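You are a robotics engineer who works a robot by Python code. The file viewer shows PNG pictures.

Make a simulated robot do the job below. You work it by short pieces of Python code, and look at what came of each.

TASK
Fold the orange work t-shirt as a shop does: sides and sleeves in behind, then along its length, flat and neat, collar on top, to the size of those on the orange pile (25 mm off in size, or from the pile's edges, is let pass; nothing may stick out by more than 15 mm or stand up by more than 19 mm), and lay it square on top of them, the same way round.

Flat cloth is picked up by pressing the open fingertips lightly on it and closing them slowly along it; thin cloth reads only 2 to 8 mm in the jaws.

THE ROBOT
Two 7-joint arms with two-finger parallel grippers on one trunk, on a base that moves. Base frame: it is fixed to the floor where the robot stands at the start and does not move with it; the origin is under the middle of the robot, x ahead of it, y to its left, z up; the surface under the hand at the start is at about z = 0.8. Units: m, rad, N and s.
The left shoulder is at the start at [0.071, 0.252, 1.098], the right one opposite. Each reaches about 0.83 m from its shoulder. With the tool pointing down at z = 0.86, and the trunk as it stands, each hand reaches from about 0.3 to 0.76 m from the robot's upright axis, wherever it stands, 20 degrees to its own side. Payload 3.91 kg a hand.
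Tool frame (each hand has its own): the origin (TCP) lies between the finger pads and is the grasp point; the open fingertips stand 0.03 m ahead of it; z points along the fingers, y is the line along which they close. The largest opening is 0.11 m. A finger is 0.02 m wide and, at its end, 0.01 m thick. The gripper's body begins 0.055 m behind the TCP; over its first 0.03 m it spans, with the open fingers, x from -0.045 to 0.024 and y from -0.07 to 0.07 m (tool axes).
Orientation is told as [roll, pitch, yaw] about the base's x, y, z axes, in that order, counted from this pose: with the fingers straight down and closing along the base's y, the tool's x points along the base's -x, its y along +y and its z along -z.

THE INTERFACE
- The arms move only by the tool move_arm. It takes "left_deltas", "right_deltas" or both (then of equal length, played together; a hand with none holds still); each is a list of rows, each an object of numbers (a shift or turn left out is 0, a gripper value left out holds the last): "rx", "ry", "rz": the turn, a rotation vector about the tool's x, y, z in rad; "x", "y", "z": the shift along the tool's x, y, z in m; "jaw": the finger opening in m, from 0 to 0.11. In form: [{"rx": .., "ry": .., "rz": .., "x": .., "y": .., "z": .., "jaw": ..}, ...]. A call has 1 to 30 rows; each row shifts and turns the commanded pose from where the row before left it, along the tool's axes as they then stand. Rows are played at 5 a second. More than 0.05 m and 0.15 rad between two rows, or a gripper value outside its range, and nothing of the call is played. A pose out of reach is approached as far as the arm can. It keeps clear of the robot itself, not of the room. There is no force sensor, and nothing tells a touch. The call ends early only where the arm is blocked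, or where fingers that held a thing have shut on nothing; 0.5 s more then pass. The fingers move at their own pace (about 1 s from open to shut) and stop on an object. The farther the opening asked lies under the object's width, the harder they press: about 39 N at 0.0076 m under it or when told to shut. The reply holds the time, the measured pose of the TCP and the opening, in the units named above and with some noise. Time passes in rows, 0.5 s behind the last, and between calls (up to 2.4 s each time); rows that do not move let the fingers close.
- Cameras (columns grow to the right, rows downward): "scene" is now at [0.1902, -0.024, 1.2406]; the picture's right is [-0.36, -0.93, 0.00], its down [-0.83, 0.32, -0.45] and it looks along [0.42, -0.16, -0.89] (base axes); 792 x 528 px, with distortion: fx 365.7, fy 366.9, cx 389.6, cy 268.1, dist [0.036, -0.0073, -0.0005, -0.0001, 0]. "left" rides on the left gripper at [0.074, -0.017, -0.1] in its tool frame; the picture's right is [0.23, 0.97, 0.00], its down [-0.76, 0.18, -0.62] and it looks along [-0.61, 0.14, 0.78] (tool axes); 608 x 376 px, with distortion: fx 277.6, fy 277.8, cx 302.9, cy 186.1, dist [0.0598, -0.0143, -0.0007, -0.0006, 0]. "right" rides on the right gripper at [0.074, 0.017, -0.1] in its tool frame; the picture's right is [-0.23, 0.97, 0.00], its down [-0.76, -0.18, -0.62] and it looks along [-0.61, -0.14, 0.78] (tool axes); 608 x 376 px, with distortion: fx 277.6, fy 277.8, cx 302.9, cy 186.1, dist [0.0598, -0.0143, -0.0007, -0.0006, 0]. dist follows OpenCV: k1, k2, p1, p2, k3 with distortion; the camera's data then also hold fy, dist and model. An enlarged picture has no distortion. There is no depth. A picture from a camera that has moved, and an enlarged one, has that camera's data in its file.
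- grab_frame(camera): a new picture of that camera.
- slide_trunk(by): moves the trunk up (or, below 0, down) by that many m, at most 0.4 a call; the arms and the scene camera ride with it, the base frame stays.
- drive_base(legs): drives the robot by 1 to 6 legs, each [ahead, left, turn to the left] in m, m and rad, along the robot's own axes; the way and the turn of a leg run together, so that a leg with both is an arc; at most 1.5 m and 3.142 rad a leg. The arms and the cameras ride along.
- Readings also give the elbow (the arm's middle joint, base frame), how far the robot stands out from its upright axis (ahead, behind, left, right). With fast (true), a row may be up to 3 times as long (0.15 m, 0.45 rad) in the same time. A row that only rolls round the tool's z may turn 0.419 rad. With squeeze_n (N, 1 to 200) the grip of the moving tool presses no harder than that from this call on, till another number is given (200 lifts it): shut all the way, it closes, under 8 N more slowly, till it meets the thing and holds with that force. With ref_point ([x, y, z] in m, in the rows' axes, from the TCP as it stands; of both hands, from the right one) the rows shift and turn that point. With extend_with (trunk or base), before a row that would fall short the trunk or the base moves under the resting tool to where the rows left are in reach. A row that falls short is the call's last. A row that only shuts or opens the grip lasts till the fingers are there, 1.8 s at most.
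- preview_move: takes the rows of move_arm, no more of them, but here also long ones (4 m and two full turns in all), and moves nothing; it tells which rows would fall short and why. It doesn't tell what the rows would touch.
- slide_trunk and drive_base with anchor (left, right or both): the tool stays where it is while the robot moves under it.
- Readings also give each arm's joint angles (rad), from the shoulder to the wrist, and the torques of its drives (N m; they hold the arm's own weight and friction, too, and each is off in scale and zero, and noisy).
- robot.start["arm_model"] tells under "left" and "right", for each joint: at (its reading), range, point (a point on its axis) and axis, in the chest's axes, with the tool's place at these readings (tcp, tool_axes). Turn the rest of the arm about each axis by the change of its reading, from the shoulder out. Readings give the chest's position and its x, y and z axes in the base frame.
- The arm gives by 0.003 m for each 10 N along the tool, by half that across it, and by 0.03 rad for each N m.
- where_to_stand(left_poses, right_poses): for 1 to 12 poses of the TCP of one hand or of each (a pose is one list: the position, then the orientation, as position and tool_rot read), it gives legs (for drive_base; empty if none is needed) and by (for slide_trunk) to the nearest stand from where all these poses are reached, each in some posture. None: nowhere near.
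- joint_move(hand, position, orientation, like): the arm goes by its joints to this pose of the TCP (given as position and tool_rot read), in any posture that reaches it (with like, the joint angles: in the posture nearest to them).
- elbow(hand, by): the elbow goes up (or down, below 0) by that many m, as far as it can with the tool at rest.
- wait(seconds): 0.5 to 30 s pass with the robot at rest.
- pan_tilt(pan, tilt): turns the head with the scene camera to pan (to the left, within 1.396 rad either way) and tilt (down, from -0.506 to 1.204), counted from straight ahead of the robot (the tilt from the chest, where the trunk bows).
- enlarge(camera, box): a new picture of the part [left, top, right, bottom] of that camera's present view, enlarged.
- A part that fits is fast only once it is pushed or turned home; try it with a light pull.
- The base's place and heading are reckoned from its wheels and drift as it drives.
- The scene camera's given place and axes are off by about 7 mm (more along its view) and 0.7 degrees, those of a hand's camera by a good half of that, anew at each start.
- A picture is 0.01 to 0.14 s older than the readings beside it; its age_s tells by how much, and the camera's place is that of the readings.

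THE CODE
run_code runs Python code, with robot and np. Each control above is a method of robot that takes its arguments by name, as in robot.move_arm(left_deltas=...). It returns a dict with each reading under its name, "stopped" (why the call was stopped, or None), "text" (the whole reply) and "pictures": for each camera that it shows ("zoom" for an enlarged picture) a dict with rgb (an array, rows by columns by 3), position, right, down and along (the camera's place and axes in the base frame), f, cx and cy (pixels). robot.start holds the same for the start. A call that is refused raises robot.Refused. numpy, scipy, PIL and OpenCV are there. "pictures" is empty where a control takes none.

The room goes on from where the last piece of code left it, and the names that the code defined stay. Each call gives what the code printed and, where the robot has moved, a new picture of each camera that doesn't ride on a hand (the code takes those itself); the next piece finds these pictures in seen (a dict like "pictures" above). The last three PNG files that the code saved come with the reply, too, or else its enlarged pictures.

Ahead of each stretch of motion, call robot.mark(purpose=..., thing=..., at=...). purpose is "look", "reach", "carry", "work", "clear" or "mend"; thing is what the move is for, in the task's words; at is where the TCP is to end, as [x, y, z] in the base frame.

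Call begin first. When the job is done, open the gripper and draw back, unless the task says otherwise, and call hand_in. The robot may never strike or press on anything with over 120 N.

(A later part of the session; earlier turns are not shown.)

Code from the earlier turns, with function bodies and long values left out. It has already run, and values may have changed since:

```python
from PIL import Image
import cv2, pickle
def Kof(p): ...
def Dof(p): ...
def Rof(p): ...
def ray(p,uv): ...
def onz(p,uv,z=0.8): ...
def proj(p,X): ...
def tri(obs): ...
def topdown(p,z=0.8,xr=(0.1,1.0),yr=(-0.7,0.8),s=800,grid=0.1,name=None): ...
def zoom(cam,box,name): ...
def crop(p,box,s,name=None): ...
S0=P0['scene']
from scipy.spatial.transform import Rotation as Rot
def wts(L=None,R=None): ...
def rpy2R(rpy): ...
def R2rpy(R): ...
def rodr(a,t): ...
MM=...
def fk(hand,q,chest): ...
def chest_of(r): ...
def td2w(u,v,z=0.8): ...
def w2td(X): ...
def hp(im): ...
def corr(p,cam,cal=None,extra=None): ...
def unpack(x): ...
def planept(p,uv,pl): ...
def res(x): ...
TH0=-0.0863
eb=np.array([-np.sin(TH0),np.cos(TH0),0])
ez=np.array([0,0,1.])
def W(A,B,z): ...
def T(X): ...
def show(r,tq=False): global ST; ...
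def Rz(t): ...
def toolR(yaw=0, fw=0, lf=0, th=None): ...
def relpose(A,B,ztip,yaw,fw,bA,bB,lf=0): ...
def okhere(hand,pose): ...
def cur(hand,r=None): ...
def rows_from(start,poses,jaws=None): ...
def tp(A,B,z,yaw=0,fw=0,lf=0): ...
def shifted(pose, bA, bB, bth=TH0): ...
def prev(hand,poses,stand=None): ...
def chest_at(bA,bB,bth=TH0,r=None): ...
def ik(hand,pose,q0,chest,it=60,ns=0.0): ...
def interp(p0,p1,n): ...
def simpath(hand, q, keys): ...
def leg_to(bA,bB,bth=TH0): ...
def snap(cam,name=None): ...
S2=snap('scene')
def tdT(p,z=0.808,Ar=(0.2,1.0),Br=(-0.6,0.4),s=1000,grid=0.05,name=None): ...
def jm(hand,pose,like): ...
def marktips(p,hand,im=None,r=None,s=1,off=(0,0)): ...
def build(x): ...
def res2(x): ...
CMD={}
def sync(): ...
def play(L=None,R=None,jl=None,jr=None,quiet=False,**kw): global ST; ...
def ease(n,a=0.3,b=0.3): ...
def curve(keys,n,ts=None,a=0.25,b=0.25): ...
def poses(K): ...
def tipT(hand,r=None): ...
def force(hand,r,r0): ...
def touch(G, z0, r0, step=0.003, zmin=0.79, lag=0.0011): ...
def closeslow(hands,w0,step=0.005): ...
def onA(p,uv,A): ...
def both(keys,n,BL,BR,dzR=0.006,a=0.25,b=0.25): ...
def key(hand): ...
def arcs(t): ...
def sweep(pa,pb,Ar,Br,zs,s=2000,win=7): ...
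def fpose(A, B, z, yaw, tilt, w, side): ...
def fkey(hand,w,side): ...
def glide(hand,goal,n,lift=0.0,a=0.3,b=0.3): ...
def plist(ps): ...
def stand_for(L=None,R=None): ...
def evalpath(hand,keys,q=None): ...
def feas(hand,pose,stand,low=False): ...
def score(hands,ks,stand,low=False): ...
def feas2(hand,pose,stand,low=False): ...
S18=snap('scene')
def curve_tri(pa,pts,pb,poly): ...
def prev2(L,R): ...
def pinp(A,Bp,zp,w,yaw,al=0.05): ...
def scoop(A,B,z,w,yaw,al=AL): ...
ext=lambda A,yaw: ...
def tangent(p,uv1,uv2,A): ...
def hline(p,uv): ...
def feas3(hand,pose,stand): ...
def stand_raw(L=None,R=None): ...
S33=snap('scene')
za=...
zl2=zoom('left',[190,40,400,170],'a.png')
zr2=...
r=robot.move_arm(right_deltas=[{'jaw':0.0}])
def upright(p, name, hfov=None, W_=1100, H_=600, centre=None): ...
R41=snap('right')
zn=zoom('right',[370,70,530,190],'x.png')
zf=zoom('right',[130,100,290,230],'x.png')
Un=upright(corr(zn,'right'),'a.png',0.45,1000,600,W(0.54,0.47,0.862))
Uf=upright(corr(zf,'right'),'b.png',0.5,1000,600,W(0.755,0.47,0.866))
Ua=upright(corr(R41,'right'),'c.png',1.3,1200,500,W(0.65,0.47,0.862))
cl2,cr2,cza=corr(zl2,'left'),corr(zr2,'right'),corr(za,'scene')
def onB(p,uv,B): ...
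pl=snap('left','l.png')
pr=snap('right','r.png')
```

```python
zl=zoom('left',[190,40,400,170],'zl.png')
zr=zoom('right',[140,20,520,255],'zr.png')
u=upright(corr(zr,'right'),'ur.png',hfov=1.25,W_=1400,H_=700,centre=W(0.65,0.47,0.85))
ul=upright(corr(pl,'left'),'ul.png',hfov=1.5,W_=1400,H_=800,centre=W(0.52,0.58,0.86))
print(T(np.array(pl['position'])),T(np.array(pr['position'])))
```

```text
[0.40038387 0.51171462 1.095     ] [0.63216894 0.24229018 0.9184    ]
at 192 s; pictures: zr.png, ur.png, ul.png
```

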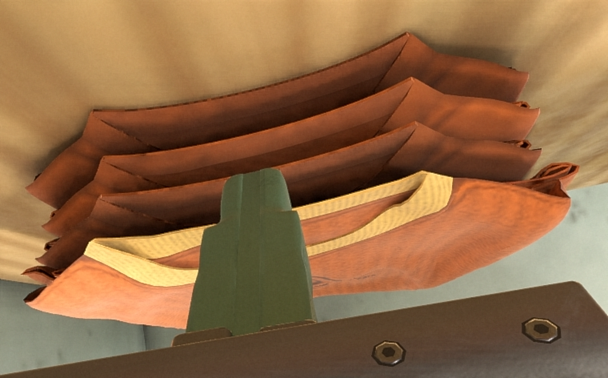

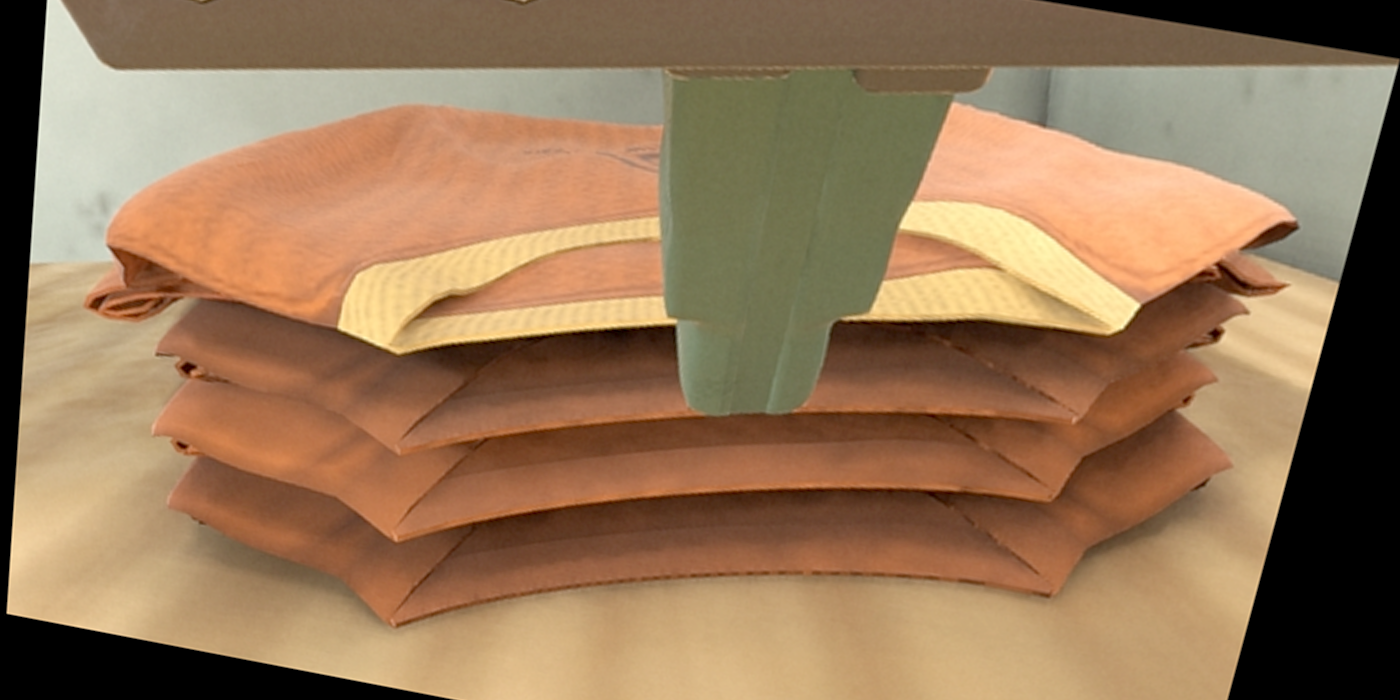

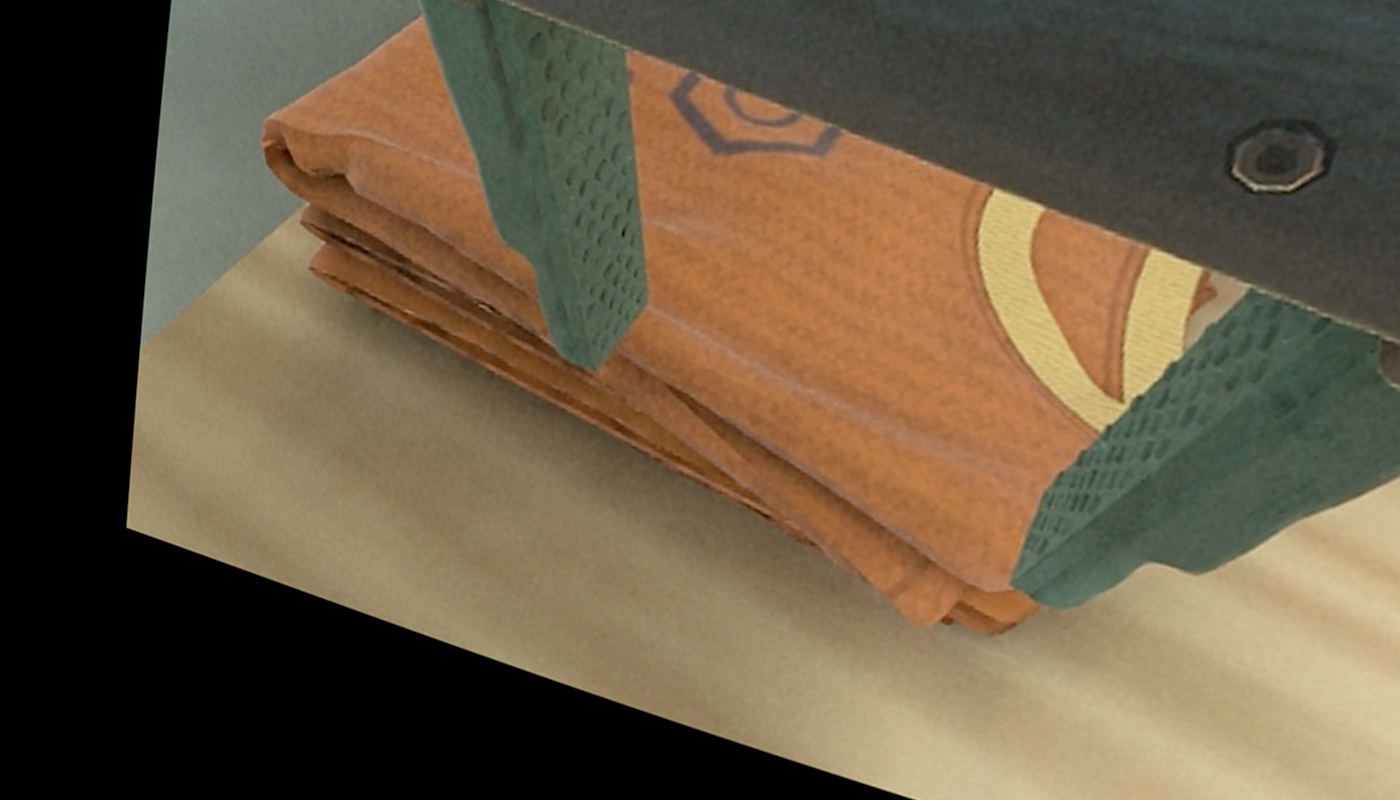

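```python
# finger profile from the left camera, in tool axes
p,R=cur('left')
cp=corr(pl,'left')
def onx(uv,x):
    o=R.T@(np.array(cp['position'])-p);d=R.T@ray(cp,uv);return o+d*(x-o[0])/d[0]
for uv in [(205,93),(192,99),(178,117),(160,121),(135,147),(122,155),(90,194),(213,97),(160,210),(392,136),(409,141),(425,170),(440,176),(457,205),(460,213),(490,258),(377,165),(402,250)]:
    print(uv,np.round(onx(uv,0.01),4),np.round(onx(uv,0.014),4))
print(ST['left_joint angles'],ST['right_joint angles'])
z=zoom('left',[340,110,520,280],'zl.png')
```

```text
(205, 93) [ 0.01   -0.0479  0.0354] [ 0.014  -0.0457  0.0267]
(192, 99) [ 0.01   -0.051   0.0267] [ 0.014  -0.0486  0.0186]
(178, 117) [ 0.01   -0.0511  0.0094] [ 0.014  -0.0486  0.0025]
(160, 121) [ 0.01   -0.0554  0.0039] [ 0.014  -0.0526 -0.0026]
(135, 147) [ 0.01   -0.0559 -0.0143] [ 0.014  -0.0531 -0.0195]
(122, 155) [ 0.01   -0.0573 -0.0193] [ 0.014  -0.0544 -0.0242]
(90, 194) [ 0.01   -0.0564 -0.0367] [ 0.014  -0.0536 -0.0404]
(213, 97) [ 0.01   -0.0439  0.0333] [ 0.014  -0.0419  0.0247]
(160, 210) [ 0.01   -0.0396 -0.0385] [ 0.014  -0.0379 -0.0421]
(392, 136) [0.01   0.0438 0.0341] [0.014  0.0397 0.0255]
(409, 141) [0.01   0.0525 0.0325] [0.014  0.0478 0.024 ]
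(425, 170) [0.01   0.0522 0.0079] [0.014  0.0475 0.0011]
(440, 176) [0.01   0.0582 0.0054] [ 0.014   0.0531 -0.0012]
(457, 205) [ 0.01    0.0576 -0.0127] [ 0.014   0.0525 -0.0181]
(460, 213) [ 0.01    0.0567 -0.0172] [ 0.014   0.0517 -0.0223]
(490, 258) [ 0.01    0.0574 -0.0365] [ 0.014   0.0523 -0.0402]
(377, 165) [0.01   0.0294 0.0042] [ 0.014   0.0263 -0.0023]
(402, 250) [ 0.01    0.0277 -0.0392] [ 0.014   0.0247 -0.0427]
[1.953, -0.103, -1.674, 1.836, 1.6, -1.45, 1.422] [1.326, 1.574, -1.588, 2.122, 1.92, -0.464, -0.953]
at 192 s; pictures: zl.png
```

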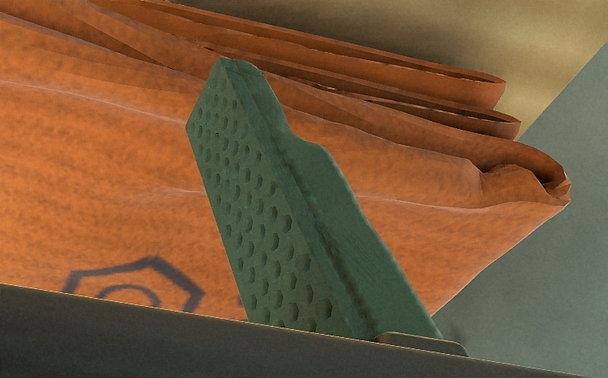

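```python
def wedge(A,B,z,psi,dl,w,side=1):
    M=Rz(TH0)
    zt=M@np.array([np.cos(psi)*np.cos(dl),np.sin(psi)*np.cos(dl),-np.sin(dl)]);xt=side*(M@np.array([np.sin(psi),-np.cos(psi),0]));yt=np.cross(zt,xt)
    R=np.stack([xt,yt,zt],1)
    return W(A,B,z)-R@np.array([0,side*(w/2+0.01),0.03]),R
def best_ik(hand,pose,stand,q0=None):
    ch=chest_at(stand[0],stand[1],TH0+stand[2]);out=[]
    rng=np.random.default_rng(0)
    seeds=[q0] if q0 is not None else []
    for j3 in(-0.6,-1.2,-1.8):
        for j5 in (0,1.5):
            for j7 in(-1.5,0,1.5): seeds.append([1.5,0.6,j3,1.8,j5,-0.5,j7])
    for s in seeds:
        q,err,mg,pts=ik(hand,pose,s,ch,it=40,ns=0.05)
        q,err,mg,pts=ik(hand,pose,q,ch,it=20)
        if err<1e-3: out.append((mg.min(),q,T(pts[3]),T(pts[5])))
    out.sort(key=lambda t:-t[0]);return out
print(MM['left']['rng'].T)
for stand in [(0.173,0.482,0.51),(0.0,0.28,0.1),(0.0,0.38,0.3),(-0.03,0.3,0.0),(-0.05,0.25,0.2),(0.0,0.2,0.2),(0.0,0.385,0.51)]:
    for side in(1,-1):
        o=best_ik('left',wedge(0.50,0.50,0.865,0.2,0.32,0.07,side),stand,ST['left_joint angles'])
        print(stand,side,[(round(m,2),np.round(q,2),np.round(e,2),np.round(w_,2)) for m,q,e,w_ in o[:1]])
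    o=best_ik('right',CMD['right'],stand,ST['right_joint angles'])
    print('   R',[(round(m,2),np.round(q,2),np.round(e,2),np.round(w_,2)) for m,q,e,w_ in o[:1]])
print({k:v for k,v in ST.items() if 'stand' in k or 'out' in k})
```

```text
[[-1.15192 -0.40143 -2.56563  0.03491 -2.86234 -2.00713 -3.00197]
 [ 2.96706  2.56563  2.56563  2.51327  2.86234  2.00713  3.00197]]
(0.173, 0.482, 0.51) 1 [(np.float64(0.34), array([ 0.37, -0.06, -1.39,  1.93, -1.03, -1.31,  2.57]), array([0.13, 0.69, 0.88]), array([0.31, 0.46, 0.98]))]
(0.173, 0.482, 0.51) -1 [(np.float64(0.36), array([ 0.58, -0.04, -1.54,  1.93, -0.92, -1.49, -0.45]), array([0.18, 0.73, 0.88]), array([0.31, 0.46, 0.98]))]
   R [(np.float64(0.39), array([ 1.19,  1.57, -1.45,  2.12,  1.91, -0.47, -0.94]), array([0.51, 0.  , 1.19]), array([0.65, 0.24, 1.04]))]
(0.0, 0.28, 0.1) 1 [(np.float64(0.45), array([ 0.43,  0.31, -0.6 ,  2.07, -0.58, -1.07,  2.46]), array([0.06, 0.63, 0.89]), array([0.31, 0.46, 0.98]))]
(0.0, 0.28, 0.1) -1 [(np.float64(0.45), array([ 0.93,  0.66, -1.23,  2.07, -0.45, -1.38, -0.13]), array([0.16, 0.73, 0.98]), array([0.31, 0.46, 0.98]))]
   R [(np.float64(0.3), array([ 1.72, -0.09, -2.18,  0.33, -0.25,  0.98,  1.67]), array([0.38, 0.12, 1.13]), array([0.65, 0.24, 1.04]))]
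(0.0, 0.38, 0.3) 1 [(np.float64(0.42), array([ 0.68,  0.05, -1.  ,  1.79, -0.69, -1.18,  2.58]), array([0.09, 0.66, 0.9 ]), array([0.31, 0.46, 0.98]))]
(0.0, 0.38, 0.3) -1 [(np.float64(0.59), array([ 1.06,  0.2 , -1.41,  1.79, -0.46, -1.42, -0.18]), array([0.17, 0.74, 0.96]), array([0.31, 0.46, 0.98]))]
   R [(np.float64(1.0), array([ 1.41,  0.67, -1.23,  1.15,  1.86, -0.99, -1.07]), array([0.41, 0.05, 1.08]), array([0.65, 0.24, 1.04]))]
(-0.03, 0.3, 0.0) 1 [(np.float64(0.47), array([ 0.44,  0.31, -0.55,  2.04, -0.61, -1.11,  2.49]), array([0.07, 0.64, 0.89]), array([0.31, 0.46, 0.98]))]
(-0.03, 0.3, 0.0) -1 [(np.float64(0.48), array([ 0.96,  0.69, -1.23,  2.04, -0.43, -1.43, -0.07]), array([0.18, 0.74, 0.99]), array([0.31, 0.46, 0.98]))]
   R []
(-0.05, 0.25, 0.2) 1 [(np.float64(0.62), array([ 0.59,  0.22, -0.58,  1.84, -0.46, -0.93,  2.36]), array([0.04, 0.58, 0.9 ]), array([0.31, 0.46, 0.98]))]
(-0.05, 0.25, 0.2) -1 [(np.float64(0.68), array([ 1.13,  0.58, -1.33,  1.84, -0.33, -1.2 , -0.09]), array([0.12, 0.7 , 1.01]), array([0.31, 0.46, 0.98]))]
   R []
(0.0, 0.2, 0.2) 1 [(np.float64(0.5), array([ 0.47,  0.4 , -0.53,  2.02, -0.38, -0.93,  2.39]), array([0.04, 0.59, 0.9 ]), array([0.31, 0.46, 0.98]))]
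(0.0, 0.2, 0.2) -1 [(np.float64(0.5), array([ 1.05,  0.78, -1.31,  2.01, -0.36, -1.17, -0.05]), array([0.12, 0.7 , 1.02]), array([0.31, 0.46, 0.98]))]
   R []
(0.0, 0.385, 0.51) 1 [(np.float64(0.32), array([ 0.85, -0.06, -1.22,  1.61, -0.59, -1.14,  2.68]), array([0.09, 0.67, 0.92]), array([0.31, 0.46, 0.98]))]
(0.0, 0.385, 0.51) -1 [(np.float64(0.4), array([ 1.23,  0.  , -1.61,  1.61, -0.34, -1.33, -0.07]), array([0.15, 0.73, 1.  ]), array([0.31, 0.46, 0.98]))]
   R [(np.float64(1.05), array([ 1.13,  1.  , -0.95,  1.43,  1.79, -0.95, -0.96]), array([0.42, 0.03, 1.08]), array([0.65, 0.24, 1.04]))]
{"right joints allow a turn about the tool's z of": [3.84, -2.094], 'stands out': [0.43, 0.28, 0.31, 0.65]}
at 192 s; pictures: none, as the robot has not moved
```

```python
robot.mark(purpose="mend",thing="orange work t-shirt: side fold of the hem that spread out",at=[float(v) for v in W(0.44,0.49,0.92)])
leg=leg_to(0.0,0.38,TH0+0.3);print(leg)
pr0=pr
r=robot.drive_base(legs=[leg],anchor='both');print(r['text'][:300]);show(r);sync()
print(T(np.array(r['robot x, y, heading'][:2]+[0])))
pl=snap('left','l.png');pr=snap('right','r.png')
```

```text
[-0.1995183843462845, -0.025949788885794543, -0.2113]
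time: 194.8
left_position: [0.5192, 0.4873, 0.9951]
left_tool_rot: [0.002, -0.004, -0.087]
left_width: 0.08
left_joint angles: [1.951, -0.072, -1.676, 1.822, 1.593, -1.452, 1.393]
left_joint torques: [16.79, 0.21, 5.05, -0.57, -0.03, -0.1, 0.15]
left_elbow: [0.4609, 0.7879, 1.2211]
right_position: [
t 194.8 stopped stopped in leg 1: the robot was blocked (the scanner: something stands in the base's way); the commanded pose is now the measured one base [0.197, 0.4565, 0.41] chest [0.2204, 0.4673, 1.2122] [0.869, 0.3772, -0.3203]
  left ABz [0.4753 0.5302 0.9951] rot [0.002, -0.004, -0.087] w 0.08 q [1.951, -0.072, -1.676, 1.822, 1.593, -1.452, 1.393] 
  right ABz [0.6504 0.3652 0.8968] rot [0.0, -0.752, 1.487] w 0.0 q [1.339, 1.511, -1.564, 2.075, 1.904, -0.499, -0.92] 
[0.15691979 0.47178112 0.        ]
at 195 s; pictures: scene, l.png, r.png
```

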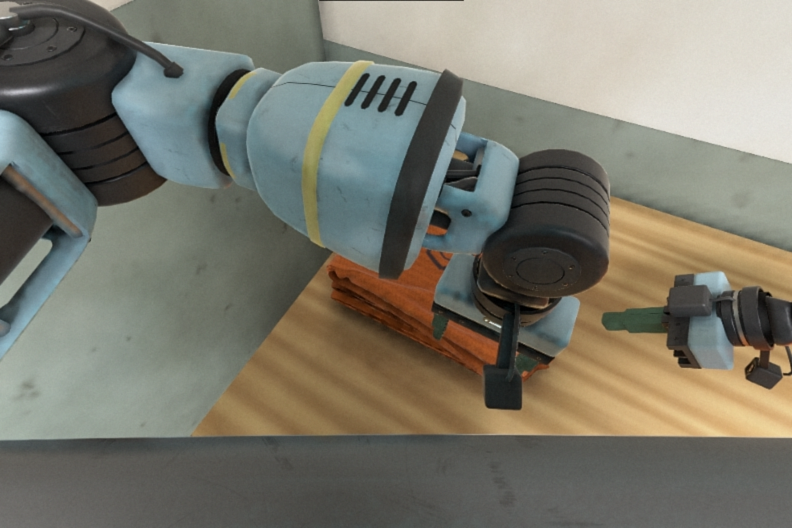

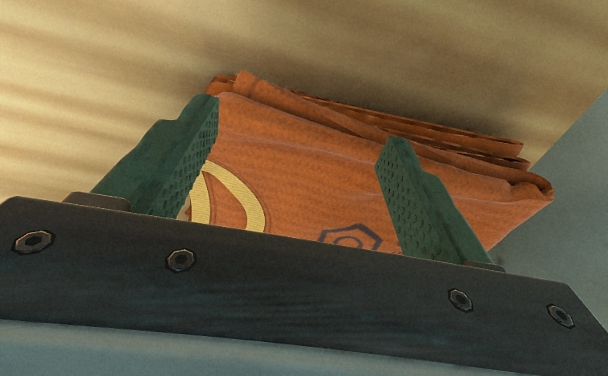

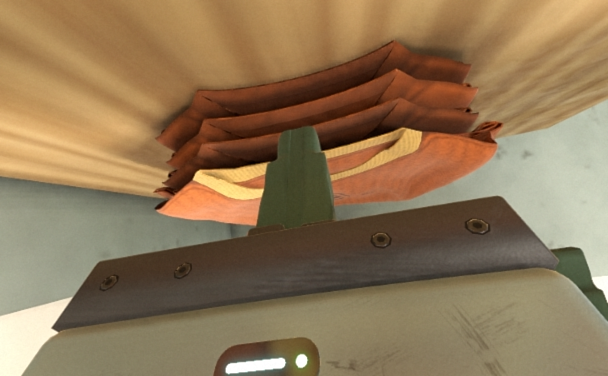

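```python
print(r['text'])
print([k for k in robot.start.keys()])
print(robot.start['text'][:3000])
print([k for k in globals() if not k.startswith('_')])
```

```text
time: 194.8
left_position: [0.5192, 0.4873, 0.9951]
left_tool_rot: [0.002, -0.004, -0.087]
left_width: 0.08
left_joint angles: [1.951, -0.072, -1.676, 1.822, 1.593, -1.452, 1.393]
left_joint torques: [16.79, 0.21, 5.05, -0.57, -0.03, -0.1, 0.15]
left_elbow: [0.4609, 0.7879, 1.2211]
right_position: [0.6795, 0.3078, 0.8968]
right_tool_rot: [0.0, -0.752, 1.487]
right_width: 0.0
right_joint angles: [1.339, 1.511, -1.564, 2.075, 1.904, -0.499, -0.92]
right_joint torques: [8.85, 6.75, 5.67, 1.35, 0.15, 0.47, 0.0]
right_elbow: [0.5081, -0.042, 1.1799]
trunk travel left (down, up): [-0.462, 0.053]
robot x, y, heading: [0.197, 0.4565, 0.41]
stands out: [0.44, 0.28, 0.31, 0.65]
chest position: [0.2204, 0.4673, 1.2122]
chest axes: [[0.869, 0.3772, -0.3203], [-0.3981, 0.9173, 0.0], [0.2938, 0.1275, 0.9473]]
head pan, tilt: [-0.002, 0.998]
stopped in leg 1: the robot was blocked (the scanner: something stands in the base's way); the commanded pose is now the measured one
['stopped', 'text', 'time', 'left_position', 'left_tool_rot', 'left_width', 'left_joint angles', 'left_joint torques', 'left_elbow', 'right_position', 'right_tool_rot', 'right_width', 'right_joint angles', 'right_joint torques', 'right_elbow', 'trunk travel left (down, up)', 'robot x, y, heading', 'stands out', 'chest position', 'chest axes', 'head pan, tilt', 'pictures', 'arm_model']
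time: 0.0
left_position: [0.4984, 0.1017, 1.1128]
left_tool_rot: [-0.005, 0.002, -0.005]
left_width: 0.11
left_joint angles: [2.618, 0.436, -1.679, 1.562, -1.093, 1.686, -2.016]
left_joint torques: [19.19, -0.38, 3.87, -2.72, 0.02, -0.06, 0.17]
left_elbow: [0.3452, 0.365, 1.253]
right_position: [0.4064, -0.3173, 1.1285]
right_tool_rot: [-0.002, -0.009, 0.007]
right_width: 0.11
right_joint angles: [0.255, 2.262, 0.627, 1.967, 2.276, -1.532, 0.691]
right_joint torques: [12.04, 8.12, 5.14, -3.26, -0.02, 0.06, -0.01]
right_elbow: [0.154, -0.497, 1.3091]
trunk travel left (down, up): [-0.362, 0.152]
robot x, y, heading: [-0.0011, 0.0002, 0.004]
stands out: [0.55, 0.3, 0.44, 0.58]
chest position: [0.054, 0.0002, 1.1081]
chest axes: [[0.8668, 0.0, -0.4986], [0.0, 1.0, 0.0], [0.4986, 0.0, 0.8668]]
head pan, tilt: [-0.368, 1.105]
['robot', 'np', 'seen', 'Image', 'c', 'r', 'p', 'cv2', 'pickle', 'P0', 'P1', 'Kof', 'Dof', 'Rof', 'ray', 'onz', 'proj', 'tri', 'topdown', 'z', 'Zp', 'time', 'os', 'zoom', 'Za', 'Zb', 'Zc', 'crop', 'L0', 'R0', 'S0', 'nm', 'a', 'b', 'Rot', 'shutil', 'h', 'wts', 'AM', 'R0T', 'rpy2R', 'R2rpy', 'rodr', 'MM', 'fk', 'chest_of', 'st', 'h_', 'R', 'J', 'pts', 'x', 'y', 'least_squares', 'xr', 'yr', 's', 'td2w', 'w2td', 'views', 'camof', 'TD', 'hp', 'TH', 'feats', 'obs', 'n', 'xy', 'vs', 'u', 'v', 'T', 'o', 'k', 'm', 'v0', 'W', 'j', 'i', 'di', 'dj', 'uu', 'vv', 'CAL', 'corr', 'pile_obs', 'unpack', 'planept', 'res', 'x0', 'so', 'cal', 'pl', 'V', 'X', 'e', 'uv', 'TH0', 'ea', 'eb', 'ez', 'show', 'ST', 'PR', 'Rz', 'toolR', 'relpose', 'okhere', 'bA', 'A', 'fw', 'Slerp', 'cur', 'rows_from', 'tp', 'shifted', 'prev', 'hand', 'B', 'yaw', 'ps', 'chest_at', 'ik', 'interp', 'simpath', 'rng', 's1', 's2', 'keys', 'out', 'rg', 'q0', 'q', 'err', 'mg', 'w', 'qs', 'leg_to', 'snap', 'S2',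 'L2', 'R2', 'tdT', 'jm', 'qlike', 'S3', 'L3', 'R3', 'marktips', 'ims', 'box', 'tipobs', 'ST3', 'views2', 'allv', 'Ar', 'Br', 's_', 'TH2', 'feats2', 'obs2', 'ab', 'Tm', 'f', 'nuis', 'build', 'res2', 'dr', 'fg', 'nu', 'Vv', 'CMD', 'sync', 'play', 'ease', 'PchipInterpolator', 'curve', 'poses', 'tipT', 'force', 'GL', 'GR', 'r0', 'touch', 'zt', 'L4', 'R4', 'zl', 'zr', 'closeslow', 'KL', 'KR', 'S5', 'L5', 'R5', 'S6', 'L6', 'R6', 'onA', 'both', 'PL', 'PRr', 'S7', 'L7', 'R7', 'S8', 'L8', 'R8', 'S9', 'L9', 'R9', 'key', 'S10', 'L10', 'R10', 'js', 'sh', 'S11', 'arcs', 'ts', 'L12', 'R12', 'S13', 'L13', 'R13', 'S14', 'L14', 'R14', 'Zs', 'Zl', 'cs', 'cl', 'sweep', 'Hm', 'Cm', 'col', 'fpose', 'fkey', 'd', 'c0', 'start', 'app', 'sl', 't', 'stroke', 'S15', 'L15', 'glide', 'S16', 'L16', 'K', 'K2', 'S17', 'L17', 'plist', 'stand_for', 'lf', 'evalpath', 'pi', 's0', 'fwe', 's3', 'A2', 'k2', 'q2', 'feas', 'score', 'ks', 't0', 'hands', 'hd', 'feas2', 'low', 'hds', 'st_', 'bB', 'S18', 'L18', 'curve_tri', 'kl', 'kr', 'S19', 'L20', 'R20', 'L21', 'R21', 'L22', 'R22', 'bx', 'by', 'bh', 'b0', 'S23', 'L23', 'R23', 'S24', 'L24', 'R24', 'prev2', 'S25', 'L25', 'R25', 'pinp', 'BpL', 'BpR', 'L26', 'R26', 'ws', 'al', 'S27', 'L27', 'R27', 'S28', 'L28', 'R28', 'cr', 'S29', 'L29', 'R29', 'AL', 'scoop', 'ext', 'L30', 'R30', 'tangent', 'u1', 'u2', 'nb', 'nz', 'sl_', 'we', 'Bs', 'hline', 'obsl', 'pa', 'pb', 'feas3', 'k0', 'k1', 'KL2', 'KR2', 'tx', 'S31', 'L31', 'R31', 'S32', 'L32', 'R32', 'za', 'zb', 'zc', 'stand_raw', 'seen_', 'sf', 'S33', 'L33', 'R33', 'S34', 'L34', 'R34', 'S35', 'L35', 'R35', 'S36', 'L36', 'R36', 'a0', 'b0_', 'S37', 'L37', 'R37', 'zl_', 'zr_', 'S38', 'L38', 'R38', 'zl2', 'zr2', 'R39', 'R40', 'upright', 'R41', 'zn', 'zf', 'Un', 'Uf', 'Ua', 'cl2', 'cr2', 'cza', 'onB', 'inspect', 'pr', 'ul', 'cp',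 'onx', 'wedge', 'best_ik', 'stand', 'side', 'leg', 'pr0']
at 195 s; pictures: none, as the robot has not moved
```

```python
for nme in ['S0','S2','S3','S5','S7','S9','S11','S13','S15','S17','S18','S19','S23','S24','S25','S27','S29','S31','S32','S33','S34','S35','S36','S37','S38']:
    p=globals()[nme]
    if isinstance(p,dict) and 'position' in p:
        al=T(np.array(p['along']));print(nme,np.round(T(np.array(p['position'])),3),round(np.arctan2(al[1],al[0]),3),round(al[2],2))
Image.fromarray(np.vstack([np.hstack([S0['rgb'],S2['rgb']]),np.hstack([S18['rgb'],S33['rgb']])])).save('m.png')
```

```text
S0 [ 0.192 -0.008  1.241] -0.283 -0.89
S2 [ 0.309 -0.114  1.365] -0.006 -0.84
S3 [ 0.309 -0.114  1.365] -0.006 -0.84
S5 [ 0.309 -0.114  1.365] -0.006 -0.84
S7 [ 0.31  -0.114  1.364] -0.006 -0.84
S9 [ 0.147 -0.111  1.364] -0.005 -0.84
S11 [ 0.342 -0.185  1.364] -0.001 -0.84
S13 [ 0.177 -0.189  1.364] -0.003 -0.84
S15 [ 0.177 -0.189  1.364] -0.003 -0.84
S17 [ 0.178 -0.19   1.363] -0.002 -0.84
S18 [ 0.178 -0.189  1.364] -0.003 -0.84
S19 [ 0.219 -0.236  1.364] 0.112 -0.84
S23 [0.217 0.12  1.363] 0.109 -0.84
S24 [0.217 0.12  1.363] 0.11 -0.84
S25 [0.217 0.12  1.363] 0.109 -0.84
S27 [0.216 0.12  1.363] 0.109 -0.84
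S29 [ 0.214 -0.218  1.364] 0.107 -0.84
S31 [ 0.214 -0.217  1.363] 0.106 -0.84
S32 [0.337 0.301 1.363] 0.102 -0.84
S33 [0.326 0.408 1.363] 0.261 -0.84
S34 [0.326 0.408 1.362] 0.261 -0.84
S35 [0.301 0.556 1.364] 0.509 -0.84
S36 [0.3   0.555 1.365] 0.509 -0.84
S37 [0.301 0.555 1.364] 0.51 -0.84
S38 [0.301 0.555 1.365] 0.509 -0.84
at 195 s; pictures: m.png
```

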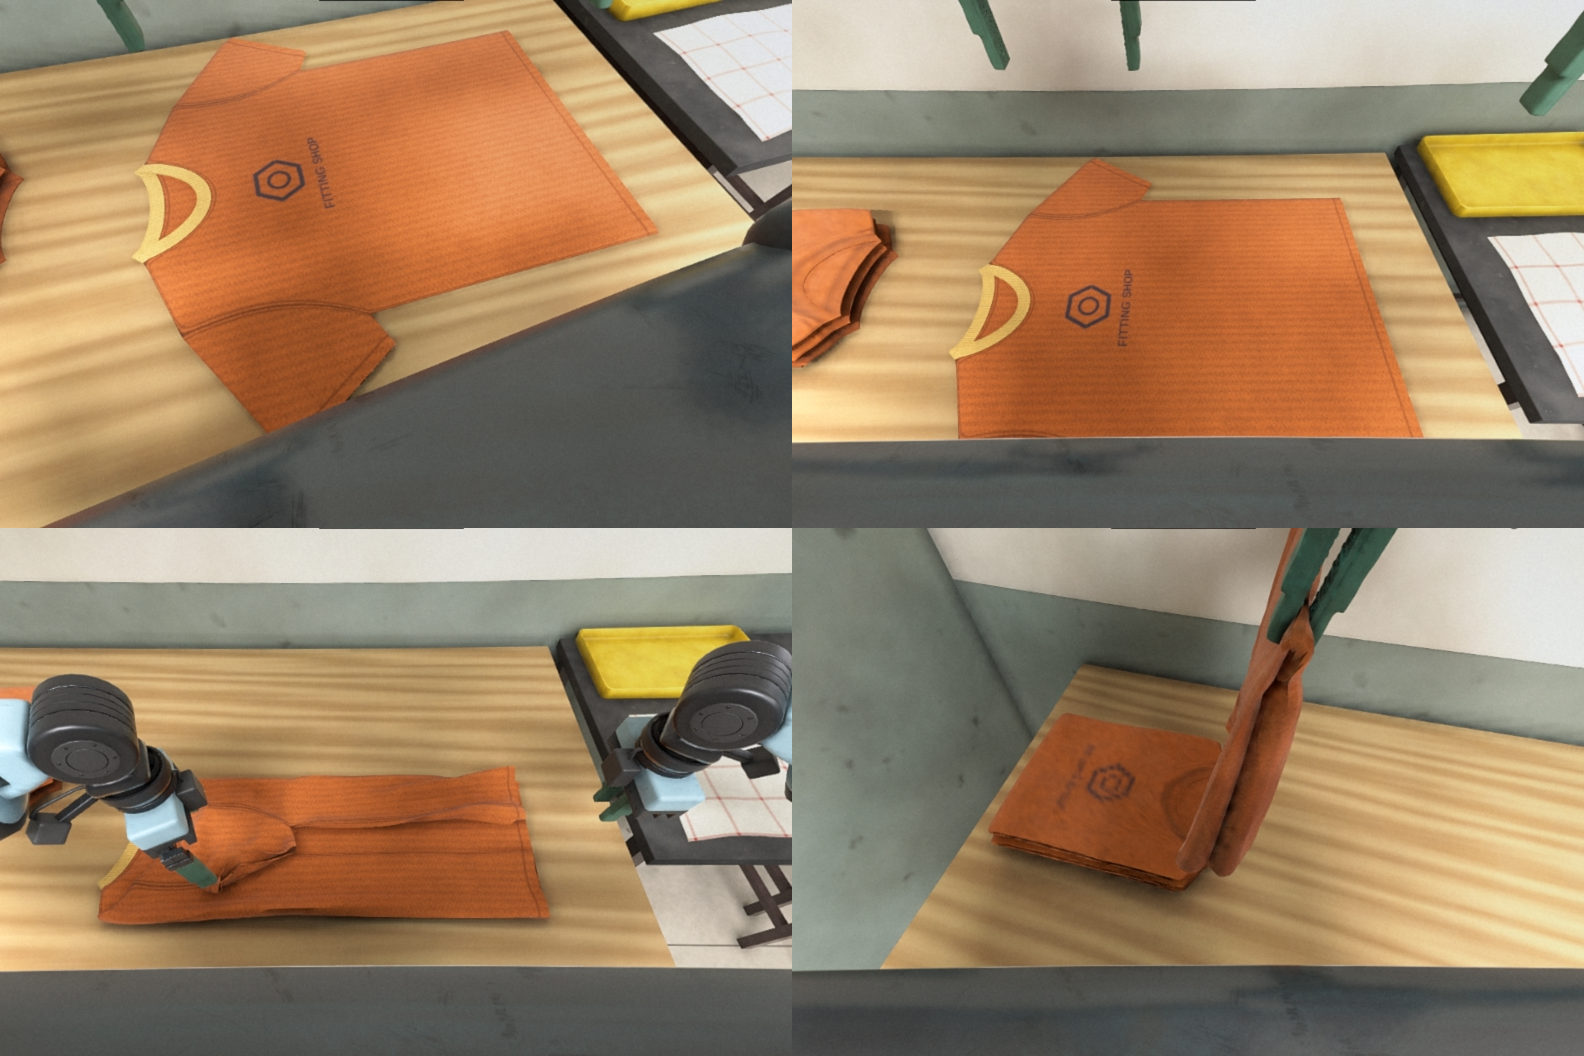

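```python
for psi in (0.2,0.0,-0.3,-0.6):
  for side in (1,-1):
    g=wedge(0.47,0.505,0.88,psi,0.32,0.07,side)
    P=glide('left',g,20)+[wedge(a,0.505,0.862,psi,0.32,0.07,side) for a in (0.50,0.54,0.58)]
    print(psi,side,prev('left',P)[:330])
```

```text
0.2 1 left hand would fall short: row 18, 19 (row 18: the arm would meet the robot's body; short by 0.003 m and 0.07 rad; another posture of the arm reaches the last pose; with extend_with the robot looks for a place from which the rows are in reach)
0.2 -1 left hand would fall short: row 11, 14, 15, 16, 17, 18 (row 11: the arm would meet the robot's body; short by 0.002 m and 0.052 rad; another posture of the arm reaches the last pose; with extend_with the robot looks for a place from which the rows are in reach)
0.0 1 every row is in reach
0.0 -1 left hand would fall short: row 14 (row 14: the arm would meet the robot's body; short by 0.005 m and 0.122 rad; another posture of the arm reaches the last pose; with extend_with the robot looks for a place from which the rows are in reach)
-0.3 1 every row is in reach
-0.3 -1 every row is in reach
-0.6 1 every row is in reach
-0.6 -1 every row is in reach
at 195 s; pictures: scene
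```

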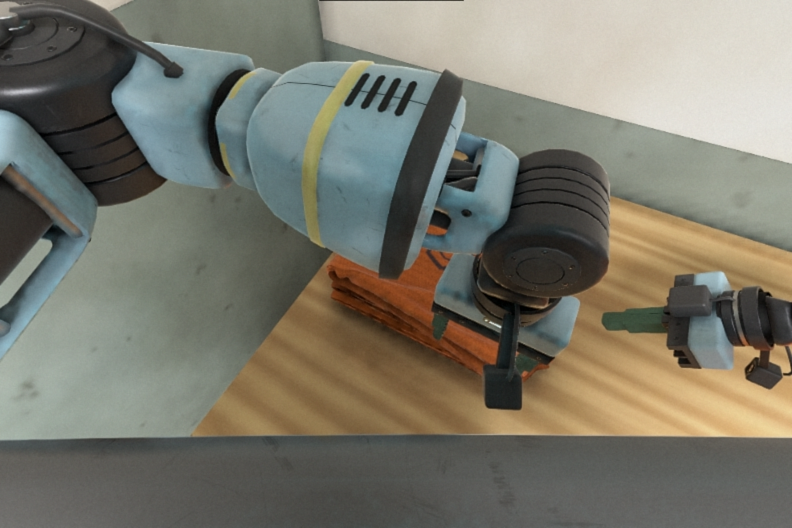

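```python
PSI,DL,WW=-0.15,0.32,0.07
g=wedge(0.47,0.505,0.88,PSI,DL,WW,1)
P=glide('left',g,20,lift=0.01)+[wedge(a,0.505,0.862,PSI,DL,WW,1) for a in (0.50,0.54,0.58)]
print(prev('left',P)[:300])
ch=chest_of(ST)
for ns in (0,0.03):
    q=np.array(ST['left_joint angles'])
    for i,p in enumerate(P):
        q,err,mg,pts=ik('left',p,q,ch,it=12,ns=ns)
        if i%3==1 or i>18:
            tips=[T(p[0]+p[1]@np.array([0,s*0.045,0.03])) for s in(1,-1)];cam=T(p[0]+p[1]@np.array([0.074,-0.017,-0.1]))
            print(ns,i,np.round(q,2),'el',np.round(T(pts[3]),2),'wr',np.round(T(pts[5]),2),'tips',np.round(tips[0],3),np.round(tips[1],3),'cam',np.round(cam,2))
```

```text
every row is in reach
0 1 [ 1.94 -0.04 -1.67  1.87  1.55 -1.41  1.47] el [0.39 0.83 1.22] wr [0.47 0.54 1.18] tips [0.473 0.573 0.962] [0.478 0.483 0.966] cam [0.4  0.51 1.09]
0 4 [ 1.91  0.03 -1.68  2.    1.37 -1.29  1.72] el [0.38 0.86 1.21] wr [0.44 0.56 1.17] tips [0.468 0.565 0.952] [0.486 0.478 0.969] cam [0.39 0.51 1.08]
0 7 [ 1.83  0.11 -1.72  2.17  1.01 -1.21  2.13] el [0.37 0.88 1.18] wr [0.4  0.57 1.15] tips [0.464 0.551 0.936] [0.496 0.476 0.973] cam [0.37 0.5  1.06]
0 10 [ 1.67  0.15 -1.77  2.28  0.54 -1.28  2.5 ] el [0.35 0.89 1.13] wr [0.35 0.58 1.11] tips [0.462 0.536 0.919] [0.502 0.479 0.976] cam [0.36 0.49 1.04]
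0 13 [ 1.46  0.15 -1.85  2.31  0.06 -1.43  2.78] el [0.33 0.88 1.06] wr [0.31 0.57 1.06] tips [0.464 0.521 0.901] [0.504 0.487 0.974] cam [0.36 0.47 1.01]
0 16 [ 1.3   0.12 -1.92  2.25 -0.31 -1.53  2.96] el [0.31 0.86 1.01] wr [0.29 0.55 1.01] tips [0.468 0.51  0.887] [0.501 0.496 0.969] cam [0.36 0.45 0.99]
0 19 [ 1.17  0.13 -1.91  2.2  -0.5  -1.55  3.  ] el [0.28 0.84 0.98] wr [0.28 0.53 0.99] tips [0.47  0.505 0.88 ] [0.498 0.501 0.965] cam [0.36 0.45 0.98]
0 20 [ 1.14  0.13 -1.86  2.09 -0.49 -1.42  3.  ] el [0.28 0.84 0.97] wr [0.31 0.53 0.97] tips [0.5   0.505 0.862] [0.528 0.501 0.947] cam [0.39 0.45 0.96]
0 21 [ 1.17  0.11 -1.79  1.99 -0.43 -1.33  3.  ] el [0.29 0.84 0.98] wr [0.35 0.53 0.97] tips [0.54  0.505 0.862] [0.568 0.501 0.947] cam [0.43 0.45 0.96]
0 22 [ 1.2   0.07 -1.74  1.87 -0.38 -1.24  3.  ] el [0.3  0.83 0.99] wr [0.39 0.53 0.97] tips [0.58  0.505 0.862] [0.608 0.501 0.947] cam [0.47 0.45 0.96]
0.03 1 [ 1.94 -0.04 -1.67  1.87  1.55 -1.41  1.47] el [0.39 0.83 1.22] wr [0.47 0.54 1.18] tips [0.473 0.573 0.962] [0.478 0.483 0.966] cam [0.4  0.51 1.09]
0.03 4 [ 1.9   0.03 -1.67  2.    1.37 -1.3   1.72] el [0.38 0.86 1.2 ] wr [0.44 0.56 1.17] tips [0.468 0.565 0.952] [0.486 0.478 0.969] cam [0.39 0.51 1.08]
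0.03 7 [ 1.78  0.12 -1.68  2.17  1.   -1.25  2.1 ] el [0.36 0.88 1.16] wr [0.4  0.57 1.15] tips [0.464 0.551 0.936] [0.496 0.476 0.973] cam [0.37 0.5  1.06]
0.03 10 [ 1.53  0.17 -1.67  2.28  0.52 -1.36  2.37] el [0.34 0.89 1.08] wr [0.35 0.58 1.11] tips [0.462 0.536 0.919] [0.502 0.479 0.976] cam [0.36 0.49 1.04]
0.03 13 [ 1.15  0.2  -1.63  2.31 -0.01 -1.43  2.45] el [0.27 0.86 0.98] wr [0.31 0.57 1.06] tips [0.464 0.521 0.901] [0.504 0.487 0.974] cam [0.36 0.47 1.01]
0.03 16 [ 0.79  0.21 -1.54  2.25 -0.45 -1.32  2.45] el [0.19 0.82 0.91] wr [0.29 0.55 1.01] tips [0.468 0.51  0.887] [0.501 0.496 0.969] cam [0.36 0.45 0.99]
0.03 19 [ 0.54  0.19 -1.42  2.2  -0.67 -1.17  2.43] el [0.13 0.78 0.88] wr [0.28 0.53 0.99] tips [0.47  0.505 0.88 ] [0.498 0.501 0.965] cam [0.36 0.45 0.98]
0.03 20 [ 0.53  0.15 -1.35  2.09 -0.64 -1.06  2.43] el [0.13 0.77 0.88] wr [0.31 0.53 0.97] tips [0.5   0.505 0.862] [0.528 0.501 0.947] cam [0.39 0.45 0.96]
0.03 21 [ 0.56  0.08 -1.27  1.99 -0.57 -1.    2.38] el [0.15 0.76 0.88] wr [0.35 0.53 0.97] tips [0.54  0.505 0.862] [0.568 0.501 0.947] cam [0.43 0.45 0.96]
0.03 22 [ 0.6   0.01 -1.21  1.87 -0.51 -0.94  2.34] el [0.18 0.74 0.89] wr [0.39 0.53 0.97] tips [0.58  0.505 0.862] [0.608 0.501 0.947] cam [0.47 0.45 0.96]
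at 195 s; pictures: scene
```

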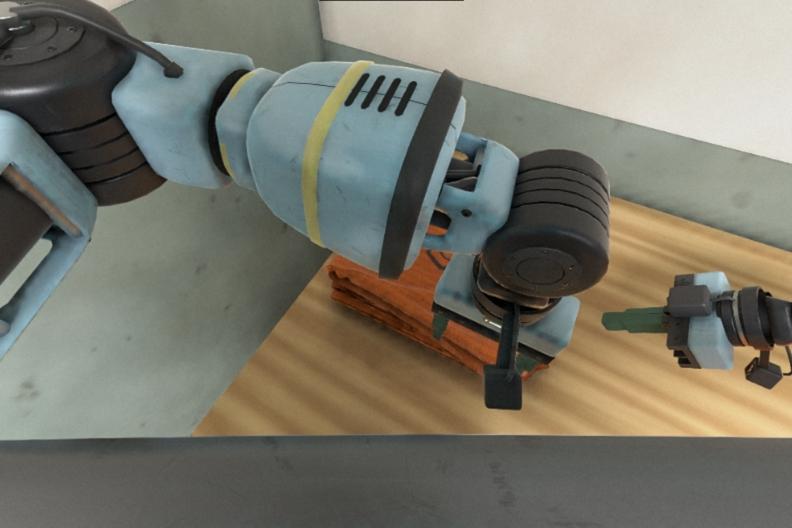

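```python
PSI,DL,WW,SD=-0.28,0.29,0.08,-1
wd=lambda A,B,z,dl=None:wedge(A,B,z,PSI,DL if dl is None else dl,WW,SD)
g=wd(0.468,0.517,0.876)
P=glide('left',g,18,lift=0.008)+[wd(a,0.505,0.862) for a in (0.50,0.54,0.58)]
print(prev('left',P)[:300])
print(max(np.linalg.norm(Rot.from_matrix(a[1].T@b[1]).as_rotvec()) for a,b in zip(P[:-1],P[1:])))
for ns in (0,0.03):
    q=np.array(ST['left_joint angles'])
    for i,p in enumerate(P):
        q,err,mg,pts=ik('left',p,q,ch,it=12,ns=ns)
        if i%3==2 or i>16:
            tips=[T(p[0]+p[1]@np.array([0,s*0.045,0.03])) for s in(1,-1)];cam=T(p[0]+p[1]@np.array([0.074,-0.017,-0.1]))
            print(ns,i,np.round(q,2),'el',np.round(T(pts[3]),2),'wr',np.round(T(pts[5]),2),'tips',np.round(tips[0],3),np.round(tips[1],3),'cam',np.round(cam,2))
```

```text
every row is in reach
0.15553880571091347
0 2 [ 1.99 -0.11 -1.72  1.88  1.49 -1.46  1.35] el [0.39 0.81 1.23] wr [0.45 0.52 1.18] tips [0.483 0.576 0.966] [0.471 0.487 0.958] cam [0.39 0.52 1.08]
0 5 [ 2.08 -0.18 -1.82  2.01  1.26 -1.46  1.3 ] el [0.4  0.79 1.26] wr [0.4  0.5  1.16] tips [0.497 0.572 0.97 ] [0.463 0.493 0.943] cam [0.36 0.53 1.05]
0 8 [ 2.16 -0.29 -1.98  2.15  0.94 -1.48  1.28] el [0.4  0.75 1.28] wr [0.34 0.5  1.12] tips [0.507 0.559 0.975] [0.46  0.502 0.924] cam [0.35 0.56 1.01]
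0 11 [ 2.19 -0.4  -2.2   2.24  0.56 -1.56  1.25] el [0.4  0.72 1.27] wr [0.3  0.52 1.06] tips [0.508 0.539 0.976] [0.462 0.51  0.904] cam [0.35 0.59 0.98]
0 14 [ 2.06 -0.4  -2.39  2.26  0.13 -1.69  1.02] el [0.41 0.73 1.23] wr [0.28 0.55 1.01] tips [0.501 0.519 0.971] [0.467 0.515 0.888] cam [0.37 0.61 0.95]
0 17 [ 2.02 -0.4  -2.5   2.25 -0.07 -1.71  0.91] el [0.41 0.73 1.22] wr [0.28 0.57 0.99] tips [0.494 0.509 0.967] [0.469 0.517 0.881] cam [0.38 0.62 0.94]
0 18 [ 1.99 -0.4  -2.49  2.12 -0.08 -1.6   0.9 ] el [0.41 0.73 1.21] wr [0.31 0.56 0.97] tips [0.526 0.497 0.953] [0.501 0.505 0.867] cam [0.41 0.61 0.93]
0 19 [ 2.02 -0.38 -2.48  2.02 -0.07 -1.46  0.91] el [0.41 0.73 1.22] wr [0.35 0.56 0.97] tips [0.566 0.497 0.953] [0.541 0.505 0.867] cam [0.45 0.61 0.93]
0 20 [ 2.04 -0.38 -2.47  1.9  -0.07 -1.33  0.92] el [0.41 0.74 1.22] wr [0.39 0.56 0.97] tips [0.606 0.497 0.953] [0.581 0.505 0.867] cam [0.49 0.61 0.93]
0.03 2 [ 2.   -0.11 -1.72  1.88  1.49 -1.45  1.35] el [0.39 0.81 1.23] wr [0.45 0.52 1.18] tips [0.483 0.576 0.966] [0.471 0.487 0.958] cam [0.39 0.52 1.08]
0.03 5 [ 2.07 -0.18 -1.82  2.01  1.25 -1.47  1.3 ] el [0.4  0.79 1.25] wr [0.4  0.5  1.16] tips [0.497 0.572 0.97 ] [0.463 0.493 0.943] cam [0.36 0.53 1.05]
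0.03 8 [ 2.1  -0.26 -1.96  2.15  0.91 -1.54  1.23] el [0.4  0.76 1.26] wr [0.34 0.5  1.12] tips [0.507 0.559 0.975] [0.46  0.502 0.924] cam [0.35 0.56 1.01]
0.03 11 [ 2.04 -0.31 -2.15  2.24  0.48 -1.65  1.09] el [0.41 0.75 1.23] wr [0.3  0.52 1.06] tips [0.508 0.539 0.976] [0.462 0.51  0.904] cam [0.35 0.59 0.98]
0.03 14 [ 1.91 -0.26 -2.33  2.26  0.02 -1.71  0.8 ] el [0.4  0.77 1.19] wr [0.28 0.55 1.01] tips [0.501 0.519 0.971] [0.467 0.515 0.888] cam [0.37 0.61 0.95]
0.03 17 [ 1.74 -0.09 -2.33  2.25 -0.29 -1.63  0.48] el [0.38 0.82 1.13] wr [0.28 0.57 0.99] tips [0.494 0.509 0.967] [0.469 0.517 0.881] cam [0.38 0.62 0.94]
0.03 18 [ 1.67 -0.07 -2.27  2.12 -0.31 -1.5   0.41] el [0.38 0.83 1.11] wr [0.31 0.56 0.97] tips [0.526 0.497 0.953] [0.501 0.505 0.867] cam [0.41 0.61 0.93]
0.03 19 [ 1.65 -0.03 -2.18  2.02 -0.3  -1.36  0.36] el [0.37 0.84 1.11] wr [0.35 0.56 0.97] tips [0.566 0.497 0.953] [0.541 0.505 0.867] cam [0.45 0.61 0.93]
0.03 20 [ 1.62 -0.01 -2.11  1.9  -0.28 -1.22  0.32] el [0.37 0.84 1.1 ] wr [0.39 0.56 0.97] tips [0.606 0.497 0.953] [0.581 0.505 0.867] cam [0.49 0.61 0.93]
at 195 s; pictures: scene
```

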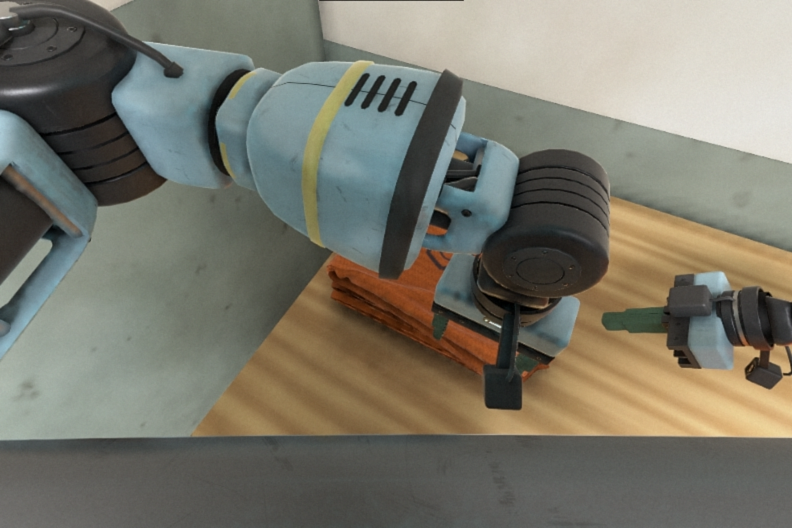

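```python
g=wd(0.472,0.515,0.874)
robot.mark(purpose="mend",thing="orange work t-shirt: near side fold of the hem",at=[float(v) for v in g[0]])
P=glide('left',g,20,lift=0.008)
r=play(L=P)
print(r['left_elbow'])
def wtip(r=None):
    p,R=cur('left',r);return T(p+R@np.array([0,SD*(WW/2+0.01),0.03]))
print(wtip())
pl=snap('left');pr=snap('right')
def views_(tag=''):
    global pl,pr,zr,zl,Ur,Ul
    pl=snap('left');pr=snap('right')
    zr=zoom('right',[400,70,560,170],'zr.png')
    Ur=upright(corr(zr,'right'),'ur.png',hfov=0.42,W_=1100,H_=650,centre=W(0.52,0.48,0.865))
    Ul=upright(corr(pl,'left'),'ul.png',hfov=1.5,W_=1100,H_=750,centre=W(0.53,0.53,0.87))
views_()
```

```text
t 199.2 stopped None base [0.197, 0.4565, 0.41] chest [0.2204, 0.4675, 1.2121] [0.8689, 0.3771, -0.3206]
  left ABz [0.4576 0.5191 0.9304] rot [1.281, -0.002, -1.939] w 0.08 q [1.784, -0.143, -2.36, 2.232, -0.258, -1.634, 0.546] 
  right ABz [0.6504 0.3653 0.897 ] rot [0.0, -0.752, 1.487] w 0.0 q [1.339, 1.511, -1.562, 2.075, 1.904, -0.501, -0.92] 
[0.46, 0.7711, 1.1479]
[0.47142161 0.51493899 0.8739123 ]
at 199 s; pictures: scene, zr.png, ur.png, ul.png
```

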